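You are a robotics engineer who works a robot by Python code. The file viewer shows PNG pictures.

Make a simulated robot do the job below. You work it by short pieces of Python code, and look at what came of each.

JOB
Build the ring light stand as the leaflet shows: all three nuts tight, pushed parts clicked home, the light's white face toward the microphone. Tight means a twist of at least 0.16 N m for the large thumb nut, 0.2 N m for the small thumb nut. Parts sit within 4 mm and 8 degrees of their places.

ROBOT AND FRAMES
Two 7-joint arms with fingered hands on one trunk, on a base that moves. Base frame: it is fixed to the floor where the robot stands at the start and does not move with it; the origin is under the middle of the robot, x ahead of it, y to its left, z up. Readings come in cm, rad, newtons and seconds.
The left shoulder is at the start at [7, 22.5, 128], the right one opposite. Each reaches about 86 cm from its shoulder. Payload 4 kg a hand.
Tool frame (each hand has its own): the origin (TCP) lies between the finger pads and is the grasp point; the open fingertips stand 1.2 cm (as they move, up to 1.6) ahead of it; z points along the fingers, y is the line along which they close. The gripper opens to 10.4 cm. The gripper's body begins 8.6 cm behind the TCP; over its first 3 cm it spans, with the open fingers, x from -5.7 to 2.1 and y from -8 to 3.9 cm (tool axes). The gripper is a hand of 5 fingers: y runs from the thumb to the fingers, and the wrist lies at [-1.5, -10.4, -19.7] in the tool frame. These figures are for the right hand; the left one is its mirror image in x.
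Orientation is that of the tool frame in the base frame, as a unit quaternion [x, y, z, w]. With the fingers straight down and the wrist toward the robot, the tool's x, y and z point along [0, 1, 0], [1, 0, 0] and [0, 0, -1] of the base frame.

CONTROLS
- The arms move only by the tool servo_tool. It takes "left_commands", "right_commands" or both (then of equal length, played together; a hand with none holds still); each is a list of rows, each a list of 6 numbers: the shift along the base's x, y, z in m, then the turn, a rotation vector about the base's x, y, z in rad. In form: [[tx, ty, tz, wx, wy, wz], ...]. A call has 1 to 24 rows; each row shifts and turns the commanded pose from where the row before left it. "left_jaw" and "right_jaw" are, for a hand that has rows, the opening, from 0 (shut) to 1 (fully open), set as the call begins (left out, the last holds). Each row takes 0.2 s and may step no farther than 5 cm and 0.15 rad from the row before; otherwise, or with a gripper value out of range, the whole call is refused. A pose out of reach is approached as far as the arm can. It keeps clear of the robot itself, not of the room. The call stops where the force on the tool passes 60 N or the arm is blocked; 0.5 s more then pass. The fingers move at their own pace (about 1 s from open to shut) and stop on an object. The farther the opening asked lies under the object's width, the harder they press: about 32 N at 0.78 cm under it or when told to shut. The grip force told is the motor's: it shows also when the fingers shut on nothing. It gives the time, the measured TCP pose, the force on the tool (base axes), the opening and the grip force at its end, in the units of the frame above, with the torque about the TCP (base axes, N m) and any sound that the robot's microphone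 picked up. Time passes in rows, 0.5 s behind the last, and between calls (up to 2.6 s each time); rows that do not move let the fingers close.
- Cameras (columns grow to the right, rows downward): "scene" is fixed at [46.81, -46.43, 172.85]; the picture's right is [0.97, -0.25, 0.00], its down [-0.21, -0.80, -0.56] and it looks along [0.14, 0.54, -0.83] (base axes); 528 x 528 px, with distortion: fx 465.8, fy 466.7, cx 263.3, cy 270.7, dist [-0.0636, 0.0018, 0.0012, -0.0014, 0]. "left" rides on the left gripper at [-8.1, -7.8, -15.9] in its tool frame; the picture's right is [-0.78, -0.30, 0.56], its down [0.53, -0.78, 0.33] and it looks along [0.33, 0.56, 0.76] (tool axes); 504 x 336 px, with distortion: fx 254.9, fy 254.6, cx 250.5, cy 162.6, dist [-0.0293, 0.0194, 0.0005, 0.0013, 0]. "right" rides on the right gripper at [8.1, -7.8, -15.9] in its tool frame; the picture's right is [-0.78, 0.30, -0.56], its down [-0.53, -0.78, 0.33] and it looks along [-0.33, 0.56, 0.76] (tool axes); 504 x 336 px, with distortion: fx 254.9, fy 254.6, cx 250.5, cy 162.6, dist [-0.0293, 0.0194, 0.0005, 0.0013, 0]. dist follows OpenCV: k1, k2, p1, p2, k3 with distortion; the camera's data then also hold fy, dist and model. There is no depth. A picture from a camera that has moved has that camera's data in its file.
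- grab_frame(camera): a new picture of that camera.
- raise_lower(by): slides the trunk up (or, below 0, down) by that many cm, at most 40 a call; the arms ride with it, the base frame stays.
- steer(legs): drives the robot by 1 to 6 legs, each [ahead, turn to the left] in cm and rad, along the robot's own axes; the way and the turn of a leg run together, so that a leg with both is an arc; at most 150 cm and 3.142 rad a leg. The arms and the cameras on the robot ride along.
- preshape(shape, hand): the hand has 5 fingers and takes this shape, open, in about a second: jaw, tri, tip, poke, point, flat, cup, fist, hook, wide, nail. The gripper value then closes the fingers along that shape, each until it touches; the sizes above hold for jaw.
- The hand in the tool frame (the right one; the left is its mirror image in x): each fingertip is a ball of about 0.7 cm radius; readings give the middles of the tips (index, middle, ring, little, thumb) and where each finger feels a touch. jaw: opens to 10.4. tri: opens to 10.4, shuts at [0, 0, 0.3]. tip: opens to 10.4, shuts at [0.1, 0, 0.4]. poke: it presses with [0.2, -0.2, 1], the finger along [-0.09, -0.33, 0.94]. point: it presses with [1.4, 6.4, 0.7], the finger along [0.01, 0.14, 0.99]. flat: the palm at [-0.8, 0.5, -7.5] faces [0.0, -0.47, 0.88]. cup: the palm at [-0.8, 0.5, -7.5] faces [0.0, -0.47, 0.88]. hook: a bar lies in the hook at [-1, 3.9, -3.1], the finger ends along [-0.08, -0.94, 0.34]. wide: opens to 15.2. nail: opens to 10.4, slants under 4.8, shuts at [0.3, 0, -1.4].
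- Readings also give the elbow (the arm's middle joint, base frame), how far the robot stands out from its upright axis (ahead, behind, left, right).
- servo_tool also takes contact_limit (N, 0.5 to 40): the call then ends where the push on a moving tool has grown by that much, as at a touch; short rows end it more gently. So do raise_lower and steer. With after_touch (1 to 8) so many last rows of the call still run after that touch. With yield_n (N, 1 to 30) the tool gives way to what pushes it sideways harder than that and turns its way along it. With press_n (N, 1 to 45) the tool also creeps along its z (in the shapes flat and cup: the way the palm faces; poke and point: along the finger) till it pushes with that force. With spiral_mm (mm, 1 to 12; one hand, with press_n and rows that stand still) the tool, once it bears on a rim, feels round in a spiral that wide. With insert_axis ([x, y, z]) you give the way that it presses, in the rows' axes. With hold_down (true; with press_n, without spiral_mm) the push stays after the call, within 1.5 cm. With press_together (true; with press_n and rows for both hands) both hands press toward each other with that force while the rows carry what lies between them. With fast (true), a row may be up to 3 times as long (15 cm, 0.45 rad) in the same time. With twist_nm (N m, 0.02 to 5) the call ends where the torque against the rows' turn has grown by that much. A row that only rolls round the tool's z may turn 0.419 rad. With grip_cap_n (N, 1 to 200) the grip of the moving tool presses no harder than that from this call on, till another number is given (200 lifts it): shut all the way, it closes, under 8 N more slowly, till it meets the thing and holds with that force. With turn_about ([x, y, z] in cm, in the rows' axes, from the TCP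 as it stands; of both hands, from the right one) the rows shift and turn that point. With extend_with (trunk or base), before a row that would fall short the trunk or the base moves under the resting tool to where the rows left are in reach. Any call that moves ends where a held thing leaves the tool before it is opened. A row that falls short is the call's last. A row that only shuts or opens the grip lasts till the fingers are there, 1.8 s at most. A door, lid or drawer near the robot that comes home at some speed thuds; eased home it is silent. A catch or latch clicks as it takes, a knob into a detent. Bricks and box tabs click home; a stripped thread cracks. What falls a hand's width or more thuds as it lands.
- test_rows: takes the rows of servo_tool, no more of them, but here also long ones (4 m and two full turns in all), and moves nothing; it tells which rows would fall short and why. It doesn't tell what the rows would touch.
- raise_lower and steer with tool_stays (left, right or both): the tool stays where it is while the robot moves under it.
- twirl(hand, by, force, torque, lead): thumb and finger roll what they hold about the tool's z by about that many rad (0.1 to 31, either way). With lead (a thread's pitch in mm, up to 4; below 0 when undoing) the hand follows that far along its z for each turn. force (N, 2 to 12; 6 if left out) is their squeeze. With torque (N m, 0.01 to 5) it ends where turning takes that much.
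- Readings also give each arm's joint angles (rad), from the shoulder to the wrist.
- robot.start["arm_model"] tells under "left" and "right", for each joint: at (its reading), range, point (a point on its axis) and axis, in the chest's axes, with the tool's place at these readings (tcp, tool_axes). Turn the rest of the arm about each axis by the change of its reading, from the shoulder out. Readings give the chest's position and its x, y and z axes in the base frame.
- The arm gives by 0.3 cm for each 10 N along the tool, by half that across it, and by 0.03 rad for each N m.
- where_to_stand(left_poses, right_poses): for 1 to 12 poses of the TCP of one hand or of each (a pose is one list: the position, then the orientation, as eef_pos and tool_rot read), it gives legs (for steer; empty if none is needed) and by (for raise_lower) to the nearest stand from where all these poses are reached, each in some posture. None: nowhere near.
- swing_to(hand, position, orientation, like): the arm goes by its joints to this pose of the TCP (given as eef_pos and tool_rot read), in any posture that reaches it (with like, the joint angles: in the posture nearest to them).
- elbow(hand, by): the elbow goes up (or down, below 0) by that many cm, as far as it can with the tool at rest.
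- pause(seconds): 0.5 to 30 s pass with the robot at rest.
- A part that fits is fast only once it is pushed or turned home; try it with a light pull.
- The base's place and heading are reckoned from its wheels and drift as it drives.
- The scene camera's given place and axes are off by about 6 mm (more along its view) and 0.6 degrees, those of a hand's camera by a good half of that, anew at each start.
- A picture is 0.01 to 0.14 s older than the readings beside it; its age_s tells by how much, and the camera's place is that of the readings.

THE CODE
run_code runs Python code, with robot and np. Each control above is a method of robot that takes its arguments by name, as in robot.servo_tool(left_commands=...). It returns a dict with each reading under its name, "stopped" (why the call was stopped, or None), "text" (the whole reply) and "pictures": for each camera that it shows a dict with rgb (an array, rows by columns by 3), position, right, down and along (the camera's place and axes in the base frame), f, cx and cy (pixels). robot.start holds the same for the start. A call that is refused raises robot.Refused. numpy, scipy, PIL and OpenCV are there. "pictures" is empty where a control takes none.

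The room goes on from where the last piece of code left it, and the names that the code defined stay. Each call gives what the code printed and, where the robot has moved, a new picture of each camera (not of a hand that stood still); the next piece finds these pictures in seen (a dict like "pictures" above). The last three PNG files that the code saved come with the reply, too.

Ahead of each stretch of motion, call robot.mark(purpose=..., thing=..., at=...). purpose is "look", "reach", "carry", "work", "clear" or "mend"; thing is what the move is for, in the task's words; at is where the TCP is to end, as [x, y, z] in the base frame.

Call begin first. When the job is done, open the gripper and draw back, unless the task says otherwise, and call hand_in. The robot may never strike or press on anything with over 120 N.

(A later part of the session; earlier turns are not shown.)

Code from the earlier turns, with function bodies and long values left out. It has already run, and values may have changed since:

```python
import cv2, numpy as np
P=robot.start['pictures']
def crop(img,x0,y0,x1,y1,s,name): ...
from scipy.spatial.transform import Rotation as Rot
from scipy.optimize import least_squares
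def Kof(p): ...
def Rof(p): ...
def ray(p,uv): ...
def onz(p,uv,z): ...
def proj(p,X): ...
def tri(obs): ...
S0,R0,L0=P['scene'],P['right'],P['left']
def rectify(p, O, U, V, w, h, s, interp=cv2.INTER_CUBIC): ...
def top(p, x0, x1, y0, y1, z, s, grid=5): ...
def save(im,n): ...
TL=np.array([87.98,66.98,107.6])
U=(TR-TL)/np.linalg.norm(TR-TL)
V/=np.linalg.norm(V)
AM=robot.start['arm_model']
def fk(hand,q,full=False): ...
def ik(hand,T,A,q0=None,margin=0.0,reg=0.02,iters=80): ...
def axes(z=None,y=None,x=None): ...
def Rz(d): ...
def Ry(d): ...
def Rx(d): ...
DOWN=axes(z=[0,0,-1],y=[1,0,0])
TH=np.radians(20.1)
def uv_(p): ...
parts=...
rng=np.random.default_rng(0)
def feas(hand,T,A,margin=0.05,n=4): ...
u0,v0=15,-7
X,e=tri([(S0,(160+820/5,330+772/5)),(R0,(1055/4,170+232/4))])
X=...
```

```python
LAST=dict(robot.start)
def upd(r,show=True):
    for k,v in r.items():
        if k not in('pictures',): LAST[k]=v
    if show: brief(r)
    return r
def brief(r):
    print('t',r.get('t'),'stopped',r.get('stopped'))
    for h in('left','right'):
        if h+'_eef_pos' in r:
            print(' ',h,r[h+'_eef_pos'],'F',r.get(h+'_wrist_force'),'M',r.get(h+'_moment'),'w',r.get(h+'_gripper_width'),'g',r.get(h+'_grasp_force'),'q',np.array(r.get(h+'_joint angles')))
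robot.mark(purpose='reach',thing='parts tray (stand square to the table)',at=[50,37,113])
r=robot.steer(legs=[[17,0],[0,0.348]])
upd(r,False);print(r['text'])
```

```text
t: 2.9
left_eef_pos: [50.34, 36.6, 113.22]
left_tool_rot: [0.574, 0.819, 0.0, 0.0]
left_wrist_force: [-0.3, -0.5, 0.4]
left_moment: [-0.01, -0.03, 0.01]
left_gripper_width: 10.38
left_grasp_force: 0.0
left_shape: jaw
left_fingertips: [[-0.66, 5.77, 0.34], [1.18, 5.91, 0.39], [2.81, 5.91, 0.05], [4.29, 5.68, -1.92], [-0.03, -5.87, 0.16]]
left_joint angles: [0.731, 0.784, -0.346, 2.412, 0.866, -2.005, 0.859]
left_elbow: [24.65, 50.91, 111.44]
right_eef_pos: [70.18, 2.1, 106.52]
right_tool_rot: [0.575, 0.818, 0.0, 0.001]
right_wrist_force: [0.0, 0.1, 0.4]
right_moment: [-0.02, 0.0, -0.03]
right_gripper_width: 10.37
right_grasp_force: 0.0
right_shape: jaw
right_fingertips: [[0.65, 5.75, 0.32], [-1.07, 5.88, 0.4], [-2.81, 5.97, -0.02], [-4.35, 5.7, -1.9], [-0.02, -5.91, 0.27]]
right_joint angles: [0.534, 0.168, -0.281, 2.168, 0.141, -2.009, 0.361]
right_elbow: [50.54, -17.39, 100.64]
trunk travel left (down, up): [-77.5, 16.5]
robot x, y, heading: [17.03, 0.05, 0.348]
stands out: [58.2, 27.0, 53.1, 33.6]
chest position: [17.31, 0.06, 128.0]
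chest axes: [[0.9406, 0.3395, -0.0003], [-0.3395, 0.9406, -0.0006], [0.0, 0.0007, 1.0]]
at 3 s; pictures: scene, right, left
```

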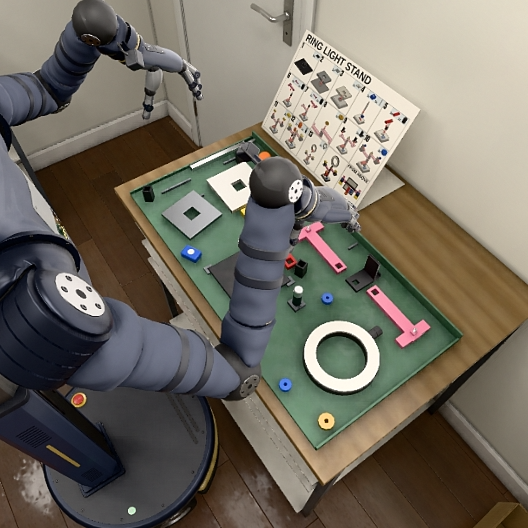

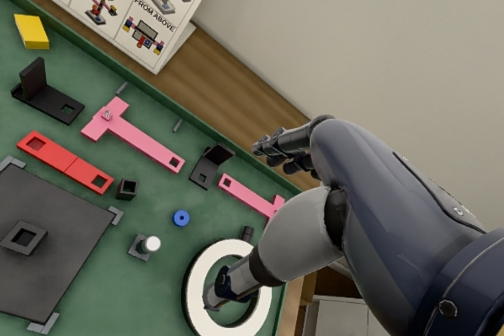

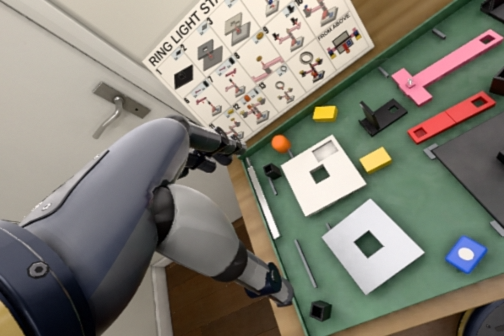

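```python
HW=0.348;OW=np.array([17.03,0.05,0]);RW=Rz(np.degrees(HW))
toW=lambda p:(np.array(p,float)-OW)@RW
toB=lambda p:RW@np.array(p,float)+OW
def picW(p):
    q=dict(p);q['position']=toW(p['position'])
    for k in('right','down','along'): q[k]=np.array(p[k],float)@RW
    return q
PIC={}
def keep(name,src=None):
    src=seen if src is None else src
    for k,v in src.items(): PIC[name+k[0].upper()]=picW(v)
def grab(cam,name=None,n=1):
    ims=[]
    for i in range(n):
        r=robot.grab_frame(camera=cam);p=r['pictures'][cam];ims.append(p['rgb'].astype(np.float32))
    p=picW(p);p['rgb']=np.clip(np.mean(ims,0)+.5,0,255).astype(np.uint8)
    if name: PIC[name]=p
    return p
keep('s0',P);keep('s1')
def pose(h):
    return toW(LAST[h+'_eef_pos']),RW.T@Rot.from_quat(LAST[h+'_tool_rot']).as_matrix()
def brief(r):
    print('t',r.get('t'),'stopped:',r.get('stopped'),'| chest z',r.get('chest position',[0,0,0])[2])
    for h in('left','right'):
        if h+'_eef_pos' in r and h in ACT:
            T,A=pose(h)
            print(' ',h,T,'y',A[:,1],'z',A[:,2],'F',np.array(r[h+'_wrist_force'])@RW,'M',np.array(r[h+'_moment'])@RW,'w',r.get(h+'_gripper_width'),'g',r.get(h+'_grasp_force'),'\n    q',np.array(r.get(h+'_joint angles')))
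    known=('t','left_eef_pos','left_tool_rot','left_wrist_force','left_moment','left_gripper_width','left_grasp_force','left_shape','left_fingertips','left_joint angles','left_elbow','right_eef_pos','right_tool_rot','right_wrist_force','right_moment','right_gripper_width','right_grasp_force','right_shape','right_fingertips','right_joint angles','right_elbow','trunk travel left (down, up)','robot x, y, heading','stands out','chest position','chest axes')
    for ln in r['text'].split('\n'):
        if ln.split(':')[0] not in known and ln.strip(): print('  >',ln)
ACT={'left','right'}
def chestW():
    return toW(LAST['chest position'])
def ikW(h,T,A,q0=None,margin=0.03,zc=None):
    c=chestW().copy()
    if zc is not None:c[2]=zc
    return ik(h,np.array(T,float)-c,A,LAST[h+'_joint angles'] if q0 is None else q0,margin)
def path(T0,A0,wps,step=4.0,ang=0.14):
    # wps: list of (T,A) or (T,A,step); returns poses
    out=[];T,A=np.array(T0,float),A0
    for w in wps:
        T1=T if w[0] is None else np.array(w[0],float);A1=A if w[1] is None else w[1]
        st=w[2] if len(w)>2 else step
        rv=Rot.from_matrix(A1@A.T).as_rotvec()
        n=max(1,int(np.ceil(np.linalg.norm(T1-T)/st-1e-6)),int(np.ceil(np.linalg.norm(rv)/ang-1e-6)))
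        for i in range(1,n+1): out.append((T+(T1-T)*i/n,Rot.from_rotvec(rv*i/n).as_matrix()@A))
        T,A=T1,A1
    return out
def rows_of(T0,A0,ps):
    rows=[];T,A=T0,A0
    for T1,A1 in ps:
        rows.append(list(RW@(T1-T)/100)+list(RW@Rot.from_matrix(A1@A.T).as_rotvec()));T,A=T1,A1
    return [[float(x) for x in r] for r in rows]
def sim(h,ps,q0=None,zc=None,verbose=True):
    q=np.array(LAST[h+'_joint angles'] if q0 is None else q0);es=[]
    for T,A in ps:
        q,e=ikW(h,T,A,q,zc=zc);es.append(e)
    if verbose: print('max err %.2f'%max(es),'n',len(ps),'q',q)
    return q,es
def test(h,wps,**k):
    T0,A0=pose(h);ps=path(T0,A0,wps,step=1000,ang=3)
    r=robot.test_rows(**{h+'_commands':rows_of(T0,A0,ps)});print(r['text']);return r
def go(h,wps,jaw=None,step=4.0,ang=0.14,show=True,still=0,**kw):
    global ACT
    T0,A0=pose(h);rows=rows_of(T0,A0,path(T0,A0,wps,step,ang))+[[0.]*6]*still
    ACT={h};nc=int(np.ceil(len(rows)/24));per=int(np.ceil(len(rows)/nc))
    for i in range(0,len(rows),per):
        a={h+'_commands':rows[i:i+per]}
        if jaw is not None and i==0:a[h+'_jaw']=float(jaw)
        r=robot.servo_tool(**a,**kw);upd(r,False)
        if r['stopped']:break
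    if show:brief(r)
    return r
def rel(h,rows,jaw=None,show=True,**kw):
    # rows in W frame, cm and rad
    global ACT;ACT={h}
    rr=[[float(x) for x in list(RW@np.array(r[:3],float)/100)+list(RW@np.array((list(r)+[0,0,0])[3:6],float))] for r in rows]
    a={h+'_commands':rr}
    if jaw is not None:a[h+'_jaw']=float(jaw)
    if 'insert_axis' in kw: kw['insert_axis']=[float(x) for x in RW@np.array(kw['insert_axis'],float)]
    if 'turn_about' in kw: kw['turn_about']=[float(x) for x in RW@np.array(kw['turn_about'],float)]
    r=robot.servo_tool(**a,**kw);return upd(r,show)
def mark(p,thing,T): robot.mark(purpose=p,thing=thing,at=[round(float(x),1) for x in toB(T)])
print(pose('left'),pose('right'))
l=grab('left','s1L',4);r_=grab('right','s1R',4)
crop(l['rgb'],220,60,504,336,4.2,'a.png');crop(r_['rgb'],0,0,300,336,3.8,'b.png')
save(rectify(l,toW(TL-U-V),U@RW,V@RW,43,32,28),'c.png')
```

```text
(array([ 43.78,  23.  , 113.22]), array([[-0.,  1.,  0.],
       [ 1.,  0.,  0.],
       [ 0.,  0., -1.]])) (array([ 50.66, -16.2 , 106.52]), array([[ 0.,  1.,  0.],
       [ 1., -0., -0.],
       [-0.,  0., -1.]]))
at 3 s; pictures: a.png, b.png, c.png
```

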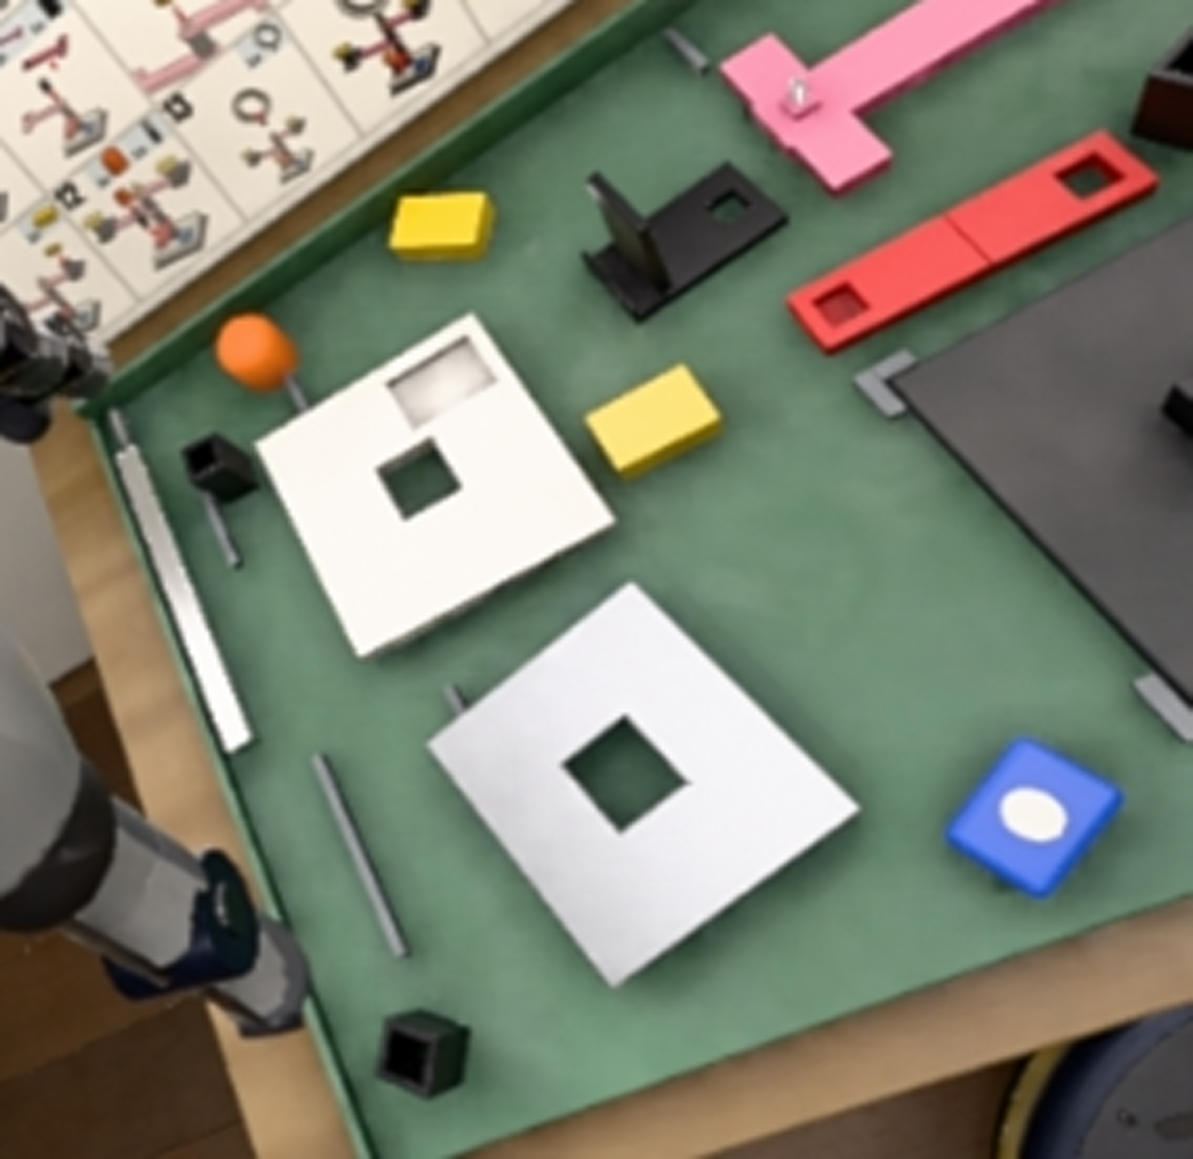

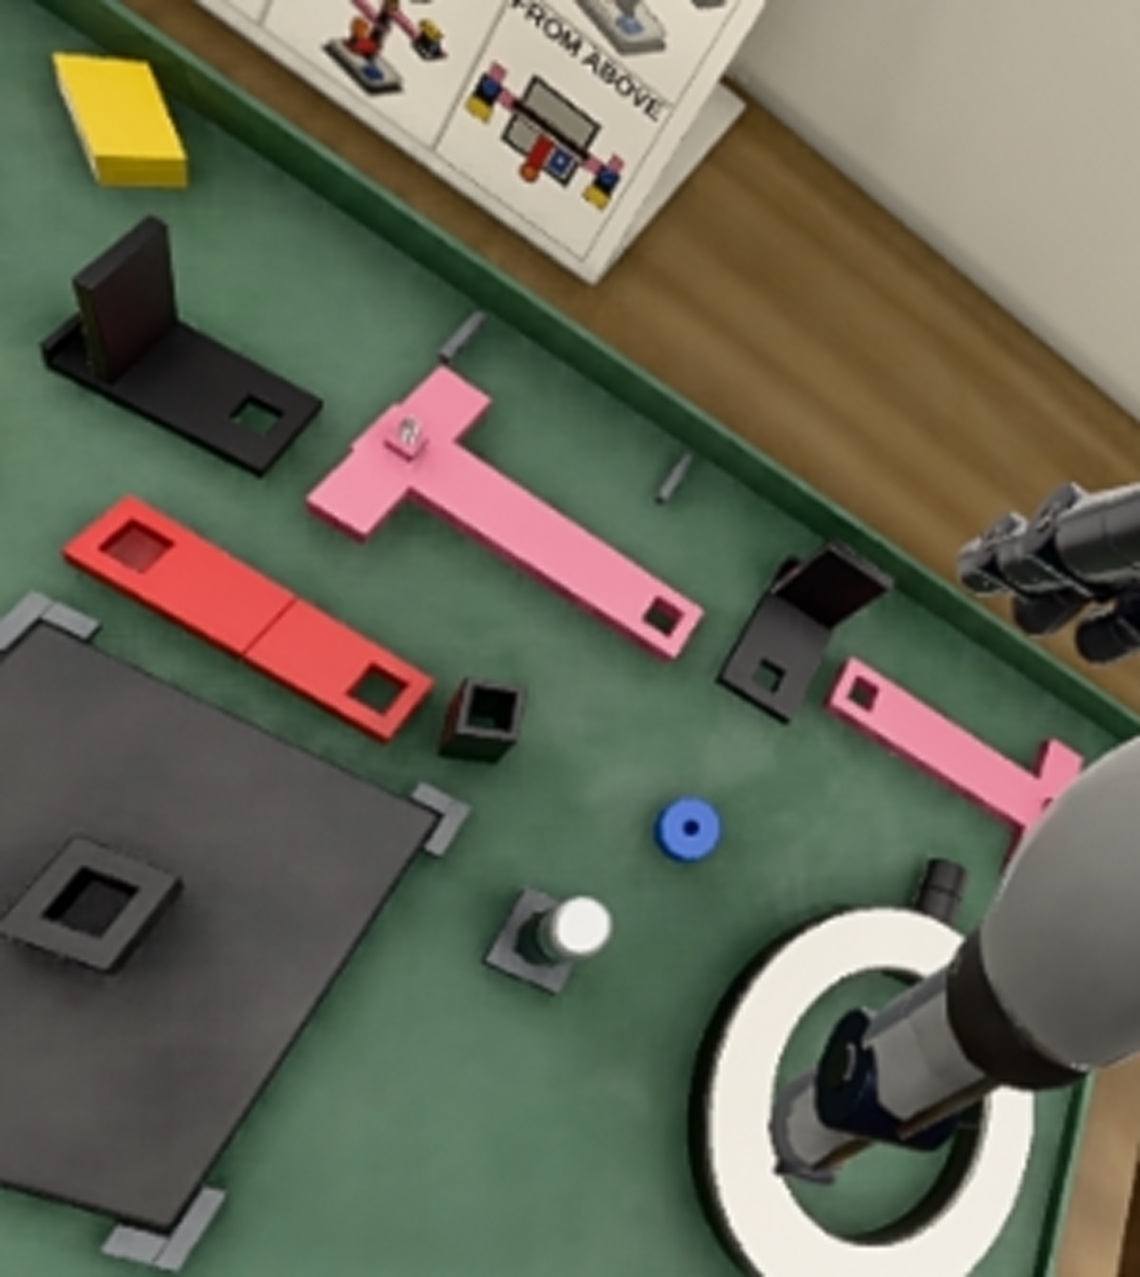

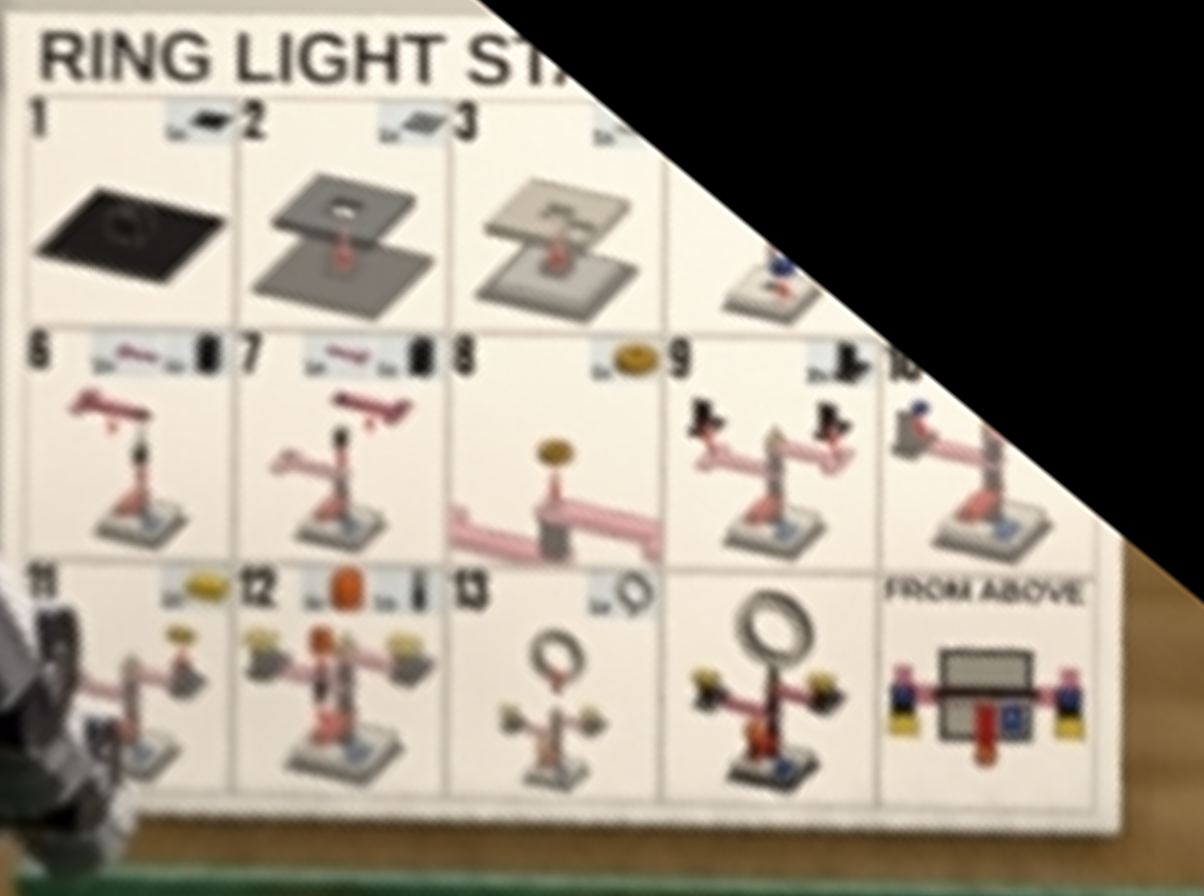

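```python
CAMT={'right':(np.array([8.1,-7.8,-15.9]),),'left':(np.array([-8.1,-7.8,-15.9]),)}
def camtool(h,p):
    T,A=pose(h);return A.T@(p['position']-T),A.T@Rof(p)
CAMT={'right':camtool('right',PIC['s1R']),'left':camtool('left',PIC['s1L'])};print(CAMT)
def camat(h,T,A):
    p=dict(PIC['s1R']);c,M=CAMT[h];p['position']=np.array(T)+A@c;M=A@M
    p['right'],p['down'],p['along']=M.T;return p
TLw=toW(TL);Uw=U@RW;Vw=V@RW;Nw=-np.cross(Uw,Vw);print(TLw,Uw,Vw,Nw)
maskR=np.zeros((336,504),np.uint8)
cv2.fillPoly(maskR,[np.array([(248,150),(262,132),(325,112),(375,135),(504,230),(504,336),(385,336),(340,262),(270,290),(225,315),(200,305),(205,280),(255,240),(285,195),(300,180),(270,170)])],1)
cells={i+1:TLw+Uw*(0.9+7.72*(i%5+.5))+Vw*(3.1+8.5*(i//5+.5)) for i in range(15)}
handpts=np.array([[x,y,z] for x in(-5.8,2.4) for y in(-6.8,7.4) for z in(-8,1.1)])
def score(x,want,ret=False):
    T=x[:3];A=Rot.from_rotvec(x[3:]).as_matrix()@DOWN
    hp=T+handpts@A.T
    clr=min(((hp-TLw)@Nw).min(),hp[:,2].min()-89)
    p=camat('right',T,A);res=[]
    for c in want:
        X=np.array([cells[c]+Uw*a+Vw*b for a,b in[(0,0),(1,0),(0,1),(-3.4,-3.8),(3.4,-3.8),(-3.4,3.8),(3.4,3.8)]])
        if ((X-p['position'])@p['along']).min()<5: res.append(0);continue
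        uv=proj(p,X);ok=all(0<=u<503 and 0<=v<335 and not maskR[int(v),int(u)] for u,v in uv)
        s=np.linalg.svd(np.array([uv[1]-uv[0],uv[2]-uv[0]]))[1][1];res.append(s if ok else 0)
    if ret:return clr,np.array(res)
    return np.mean(np.sqrt(res))**2-2*max(0,4-clr)-1.0*np.linalg.norm(x[3:])
want=[3,4,5,9,10,11,12,13,14,15]
best=[]
for i in range(5000):
    x=np.r_[rng.uniform([55,0,92],[85,40,118]),rng.normal(size=3)*.5]
    best.append((score(x,want),x))
best.sort(key=lambda a:-a[0]);out=[]
for s,x in best[:5]:
    for i in range(700):
        y=x+rng.normal(size=6)*np.array([1.2,1.2,1.2,.05,.05,.05]);t=score(y,want)
        if t>s:s,x=t,y
    A=Rot.from_rotvec(x[3:]).as_matrix()@DOWN
    print(round(s,2),x,score(x,want,True),ikW('right',x[:3],A));out.append(x)
```

```text
{'right': (array([  8.25,  -7.65, -15.93]), array([[-0.78, -0.54, -0.33],
       [ 0.3 , -0.78,  0.55],
       [-0.56,  0.33,  0.76]])), 'left': (array([ -8.01,  -7.86, -15.85]), array([[-0.78,  0.54,  0.33],
       [-0.3 , -0.78,  0.56],
       [ 0.56,  0.33,  0.76]]))}
[ 89.52  38.72 107.6 ] [ 0.03 -1.   -0.  ] [-0.5  -0.01 -0.87] [-0.87 -0.03  0.5 ]
5.96 [65.58  5.31 98.56  0.85 -0.31 -0.75] (np.float64(4.041662990026239), array([8.38, 8.31, 8.05, 7.45, 7.37, 6.46, 6.43, 6.45, 6.43, 6.28])) (array([ 0.38, -0.33, -0.38,  1.5 , -0.53, -1.04,  1.56]), 5.656210789319041e-05)
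6.05 [66.95 -0.2  99.65  0.61 -0.36 -0.07] (np.float64(4.422568654264168), array([7.03, 7.21, 7.35, 6.93, 7.09, 6.17, 6.25, 6.4 , 6.55, 6.66])) (array([ 0.43, -0.12, -0.24,  1.57,  0.12, -0.89,  0.55]), 4.7565687102599016e-05)
5.73 [ 64.99   7.76 104.92  -0.47  -0.73   0.59] (np.float64(10.550296923817896), array([5.85, 5.85, 5.57, 6.81, 6.43, 7.44, 7.57, 7.65, 7.56, 7.25])) (array([ 0.69,  0.  , -0.92,  1.57, -0.38, -1.01,  0.25]), 3.086970411393546e-05)
6.59 [ 76.38   2.18 109.16  -0.24  -0.51   0.83] (np.float64(7.843279166658681), array([6.89, 7.5 , 8.02, 7.79, 8.3 , 6.49, 6.95, 7.48, 8.04, 8.58])) (array([ 1.03,  0.  , -0.59,  1.11,  0.5 , -0.92, -0.42]), 0.0001344587573545879)
5.9 [ 70.72   1.89 109.36   0.15  -0.46   0.47] (np.float64(11.720081035115362), array([6.33, 6.59, 6.81, 6.67, 6.87, 6.08, 6.26, 6.48, 6.71, 6.9 ])) (array([ 0.78, -0.04, -0.4 ,  1.45,  0.31, -1.06,  0.03]), 8.615062714631872e-05)
at 3 s; pictures: none, as the robot has not moved
```

```python
def search(want,n=3000,k=4):
    best=[]
    for i in range(n):
        x=np.r_[rng.uniform([55,-10,90],[85,40,112]),rng.normal(size=3)*.5]
        best.append((score(x,want),x))
    best.sort(key=lambda a:-a[0]);out=[]
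    for s,x in best[:k]:
        for i in range(900):
            y=x+rng.normal(size=6)*np.array([1.2,1.2,1.2,.05,.05,.05])*rng.uniform(.2,1.5);t=score(y,want)
            if t>s:s,x=t,y
        A=Rot.from_rotvec(x[3:]).as_matrix()@DOWN
        print(round(s,2),x,score(x,range(1,16),True),ikW('right',x[:3],A));out.append(x)
    return out
o1=search([9,10,14,15]);print();o2=search([11,12,13,14])
```

```text
9.54 [74.7  -0.65 97.45 -0.08 -0.51  0.04] (np.float64(4.001469420365098), array([ 0.  ,  0.  ,  0.  ,  0.  ,  8.7 ,  0.  ,  0.  ,  0.  , 10.83,  9.36,  0.  ,  0.  ,  0.  , 10.87,  9.23])) (array([ 0.74, -0.09, -0.62,  1.13, -0.42, -0.89,  0.75]), 5.57583866456714e-05)
9.6 [73.6  -2.95 96.73 -0.01 -0.4  -0.03] (np.float64(4.049095587205102), array([ 0.  ,  0.  ,  0.  ,  0.  ,  9.46,  0.  ,  0.  ,  0.  , 10.97,  9.71,  0.  ,  0.  ,  0.  , 10.42,  8.99])) (array([ 0.71, -0.07, -0.54,  1.19, -0.31, -0.97,  0.7 ]), 4.6180471491974934e-05)
9.65 [73.71 -2.75 96.95 -0.09 -0.37  0.01] (np.float64(4.067192282291635), array([ 0.  ,  0.  ,  0.  ,  0.  ,  9.44,  0.  ,  0.  ,  0.  , 11.07,  9.7 ,  0.  ,  0.  ,  0.  , 10.46,  8.94])) (array([ 0.76, -0.08, -0.57,  1.16, -0.29, -1.02,  0.63]), 4.648195332985485e-05)
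9.57 [73.06 -1.11 96.86 -0.2  -0.33 -0.07] (np.float64(4.0840084598350135), array([ 0.  ,  0.  ,  0.  ,  0.  ,  9.1 ,  0.  ,  0.  ,  0.  , 11.56,  9.37,  0.  ,  0.  ,  0.  , 10.56,  8.47])) (array([ 0.83, -0.15, -0.67,  1.04, -0.38, -1.16,  0.76]), 5.661940955457734e-05)

9.32 [ 77.55  18.96 104.11  -0.63  -0.49   0.82] (np.float64(4.400084457853942), array([ 8.37,  0.  ,  0.  ,  0.  ,  0.  ,  9.43,  9.68,  9.58,  9.19,  0.  , 10.48, 10.61, 10.52, 10.24,  0.  ])) (array([ 1.37, -0.37, -1.57,  0.49,  0.46, -0.64,  0.27]), 2.9512597389210833)
8.36 [72.14 11.05 96.92 -0.07 -0.33  0.33] (np.float64(4.124482752914848), array([0.  , 0.  , 8.89, 0.  , 0.  , 0.  , 9.35, 8.95, 0.  , 0.  , 9.58, 9.1 , 8.63, 8.04, 0.  ])) (array([ 0.87, -0.29, -0.62,  0.89, -0.16, -0.89,  0.42]), 7.143386742500684e-05)
7.33 [64.5   9.88 95.71  0.15 -0.1  -0.08] (np.float64(4.120930494753708), array([0.  , 0.  , 0.  , 0.  , 7.47, 0.  , 0.  , 8.57, 7.87, 0.  , 8.19, 7.76, 7.38, 6.8 , 0.  ])) (array([ 0.73, -0.25, -0.66,  1.2 , -0.16, -1.3 ,  0.86]), 0.00035294397514838276)
8.73 [ 73.33  21.59 101.55  -0.83  -0.63   0.77] (np.float64(7.151784101898089), array([ 6.99,  0.  ,  0.  ,  0.  ,  0.  ,  8.68,  9.04,  8.39,  0.  ,  0.  , 10.41, 10.46,  9.99,  9.27,  0.  ])) (array([ 1.22, -0.37, -1.57,  0.67, -0.04, -0.83,  0.5 ]), 3.3089368064293305)
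at 3 s; pictures: none, as the robot has not moved
```

```python
T=np.array([73.5,-2.8,97.2]);A=Rot.from_rotvec([-0.05,-0.38,0.0]).as_matrix()@DOWN
mark('look','leaflet',T)
r=go('right',[(T,A)],step=3.5)
p=grab('right','s2R',6)
save(rectify(p,TLw-Uw-Vw,Uw,Vw,43,32,30),'a.png')
save(rectify(p,TLw+Uw*22+Vw*10,Uw,Vw,19,20,60),'b.png')
```

```text
t 5.2 stopped: None | chest z 127.99
  right [73.42 -2.9  97.13] y [0.93 0.01 0.36] z [ 0.36 -0.05 -0.93] F [-0.94  0.34 -0.5 ] M [ 0.01 -0.04  0.01] w 10.37 g 0.0 
    q [ 0.84  0.05 -0.8   1.19 -0.13 -1.05  0.83]
  > right joints allow a turn about the tool's z of: [0.873, -1.745]
at 5 s; pictures: scene, right, a.png, b.png
```

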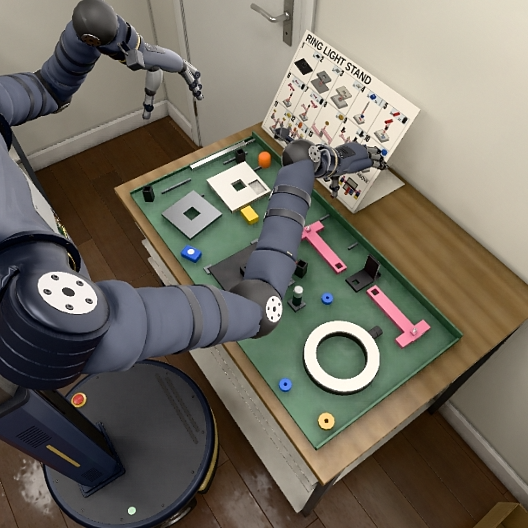

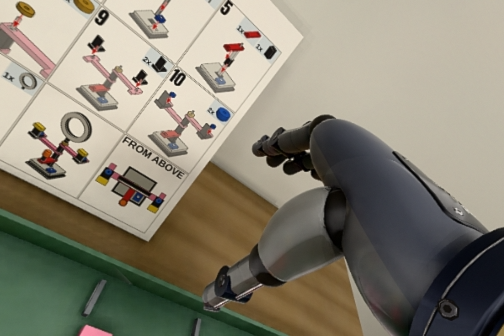

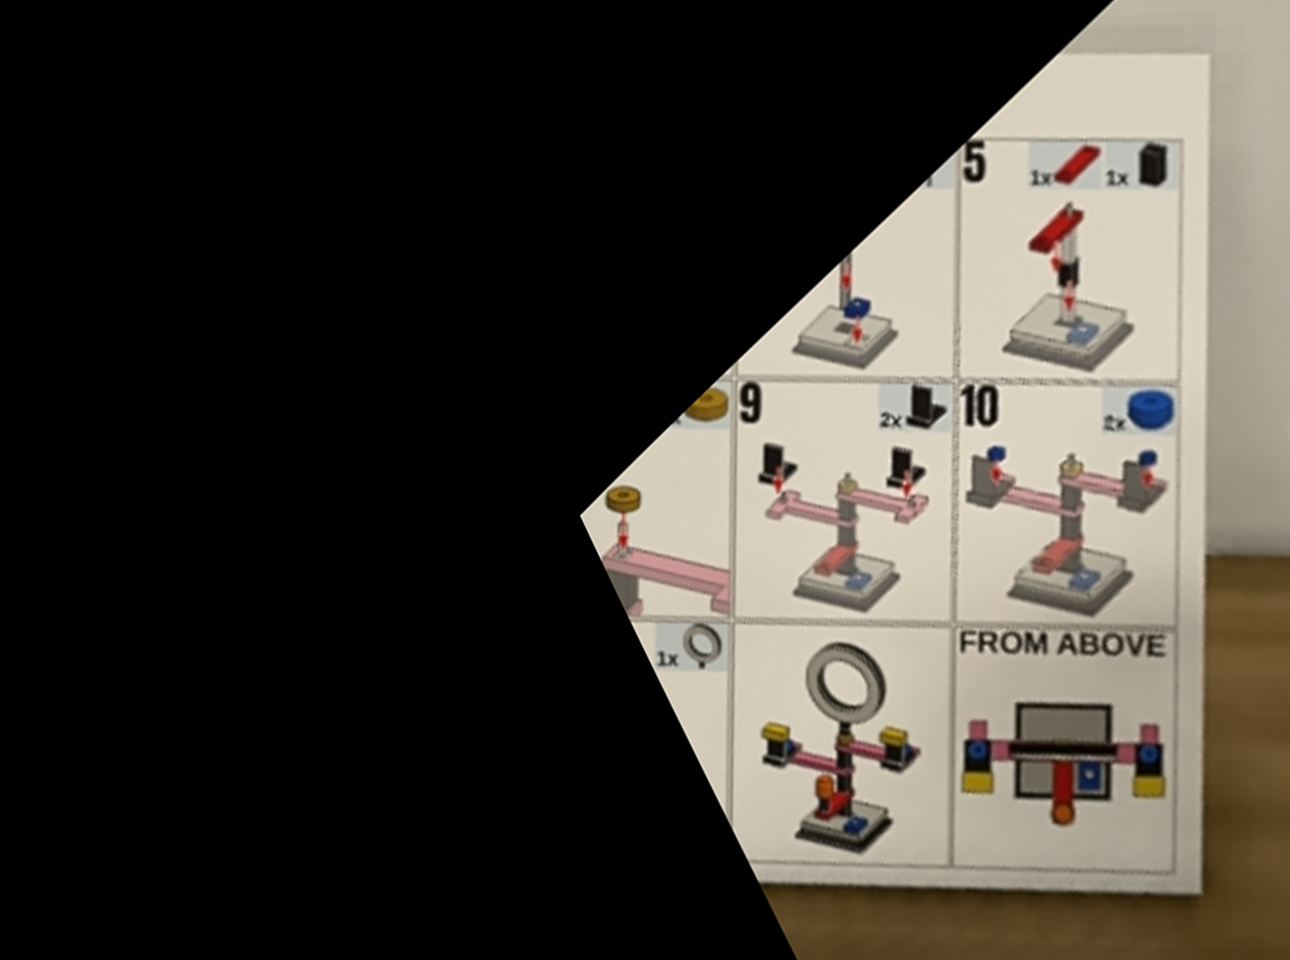

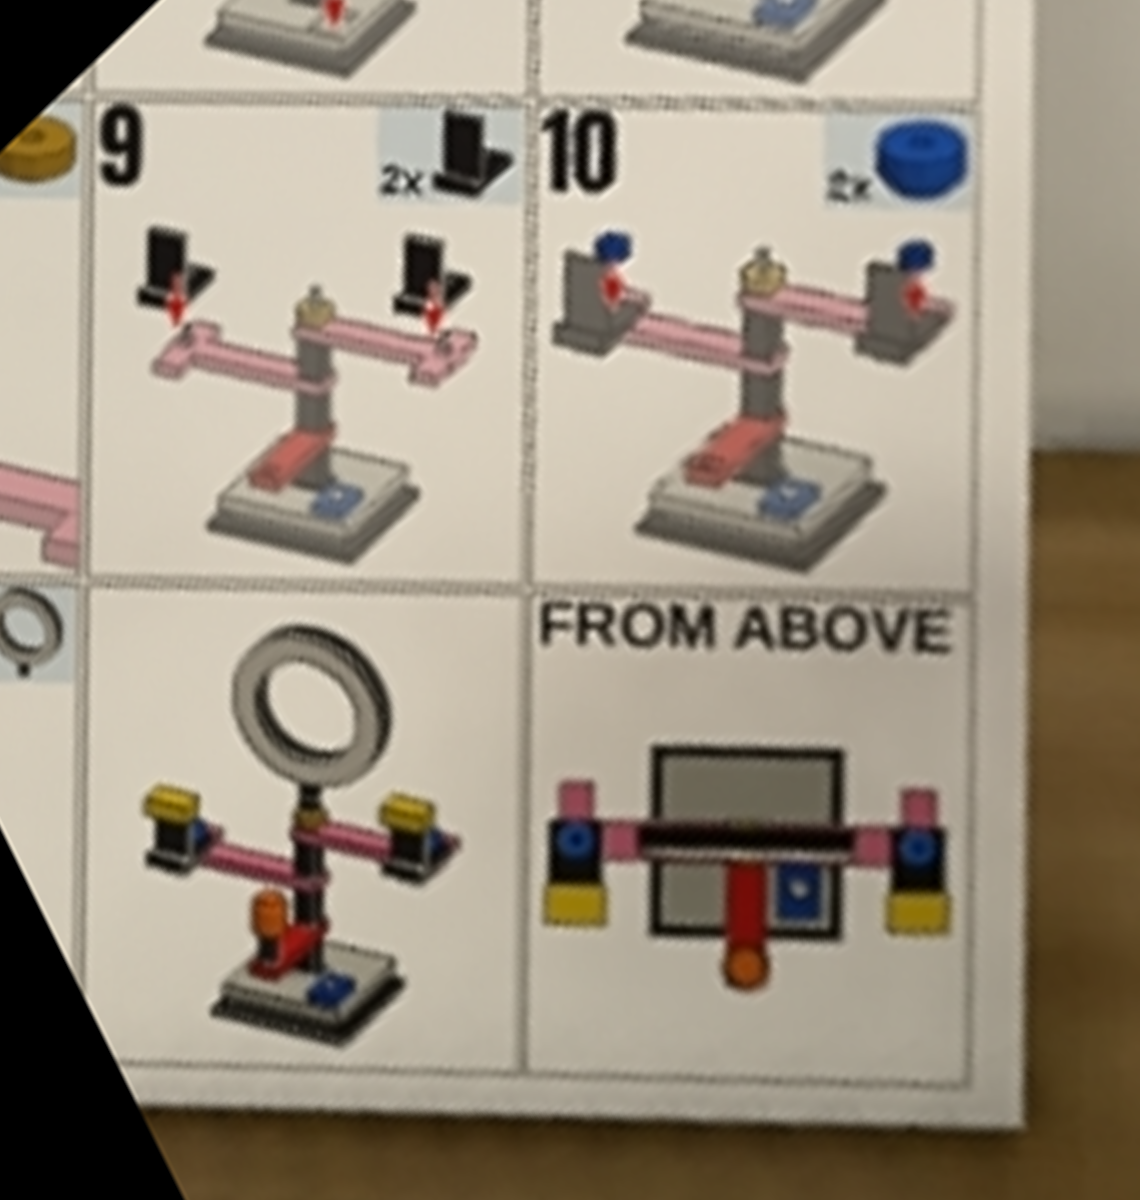

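```python
def gridcrop(p,x0,y0,x1,y1,s,g=10,gamma=1.0):
    im=p['rgb'] if isinstance(p,dict) else p
    M=np.array([[1/s,0,x0+0.5/s-0.5],[0,1/s,y0+0.5/s-0.5]])
    c=cv2.warpAffine(im,M,(int((x1-x0)*s),int((y1-y0)*s)),flags=cv2.INTER_CUBIC|cv2.WARP_INVERSE_MAP)
    if gamma!=1:c=(255*(c/255.)**gamma).astype(np.uint8)
    return c
def px(x0,y0,s): return lambda X,Y:(x0+(X+.5)/s-.5,y0+(Y+.5)/s-.5)
a=top(PIC['s1L'],28,74,-15,42,82,22,grid=2);save(a,'a.png')
a=top(PIC['s1R'],28,74,-40,17,82,22,grid=2);save(a,'b.png')
a=top(PIC['s0R'],28,74,-45,12,82,22,grid=2);save(a,'c.png')
```

```text
at 5 s; pictures: a.png, b.png, c.png
```

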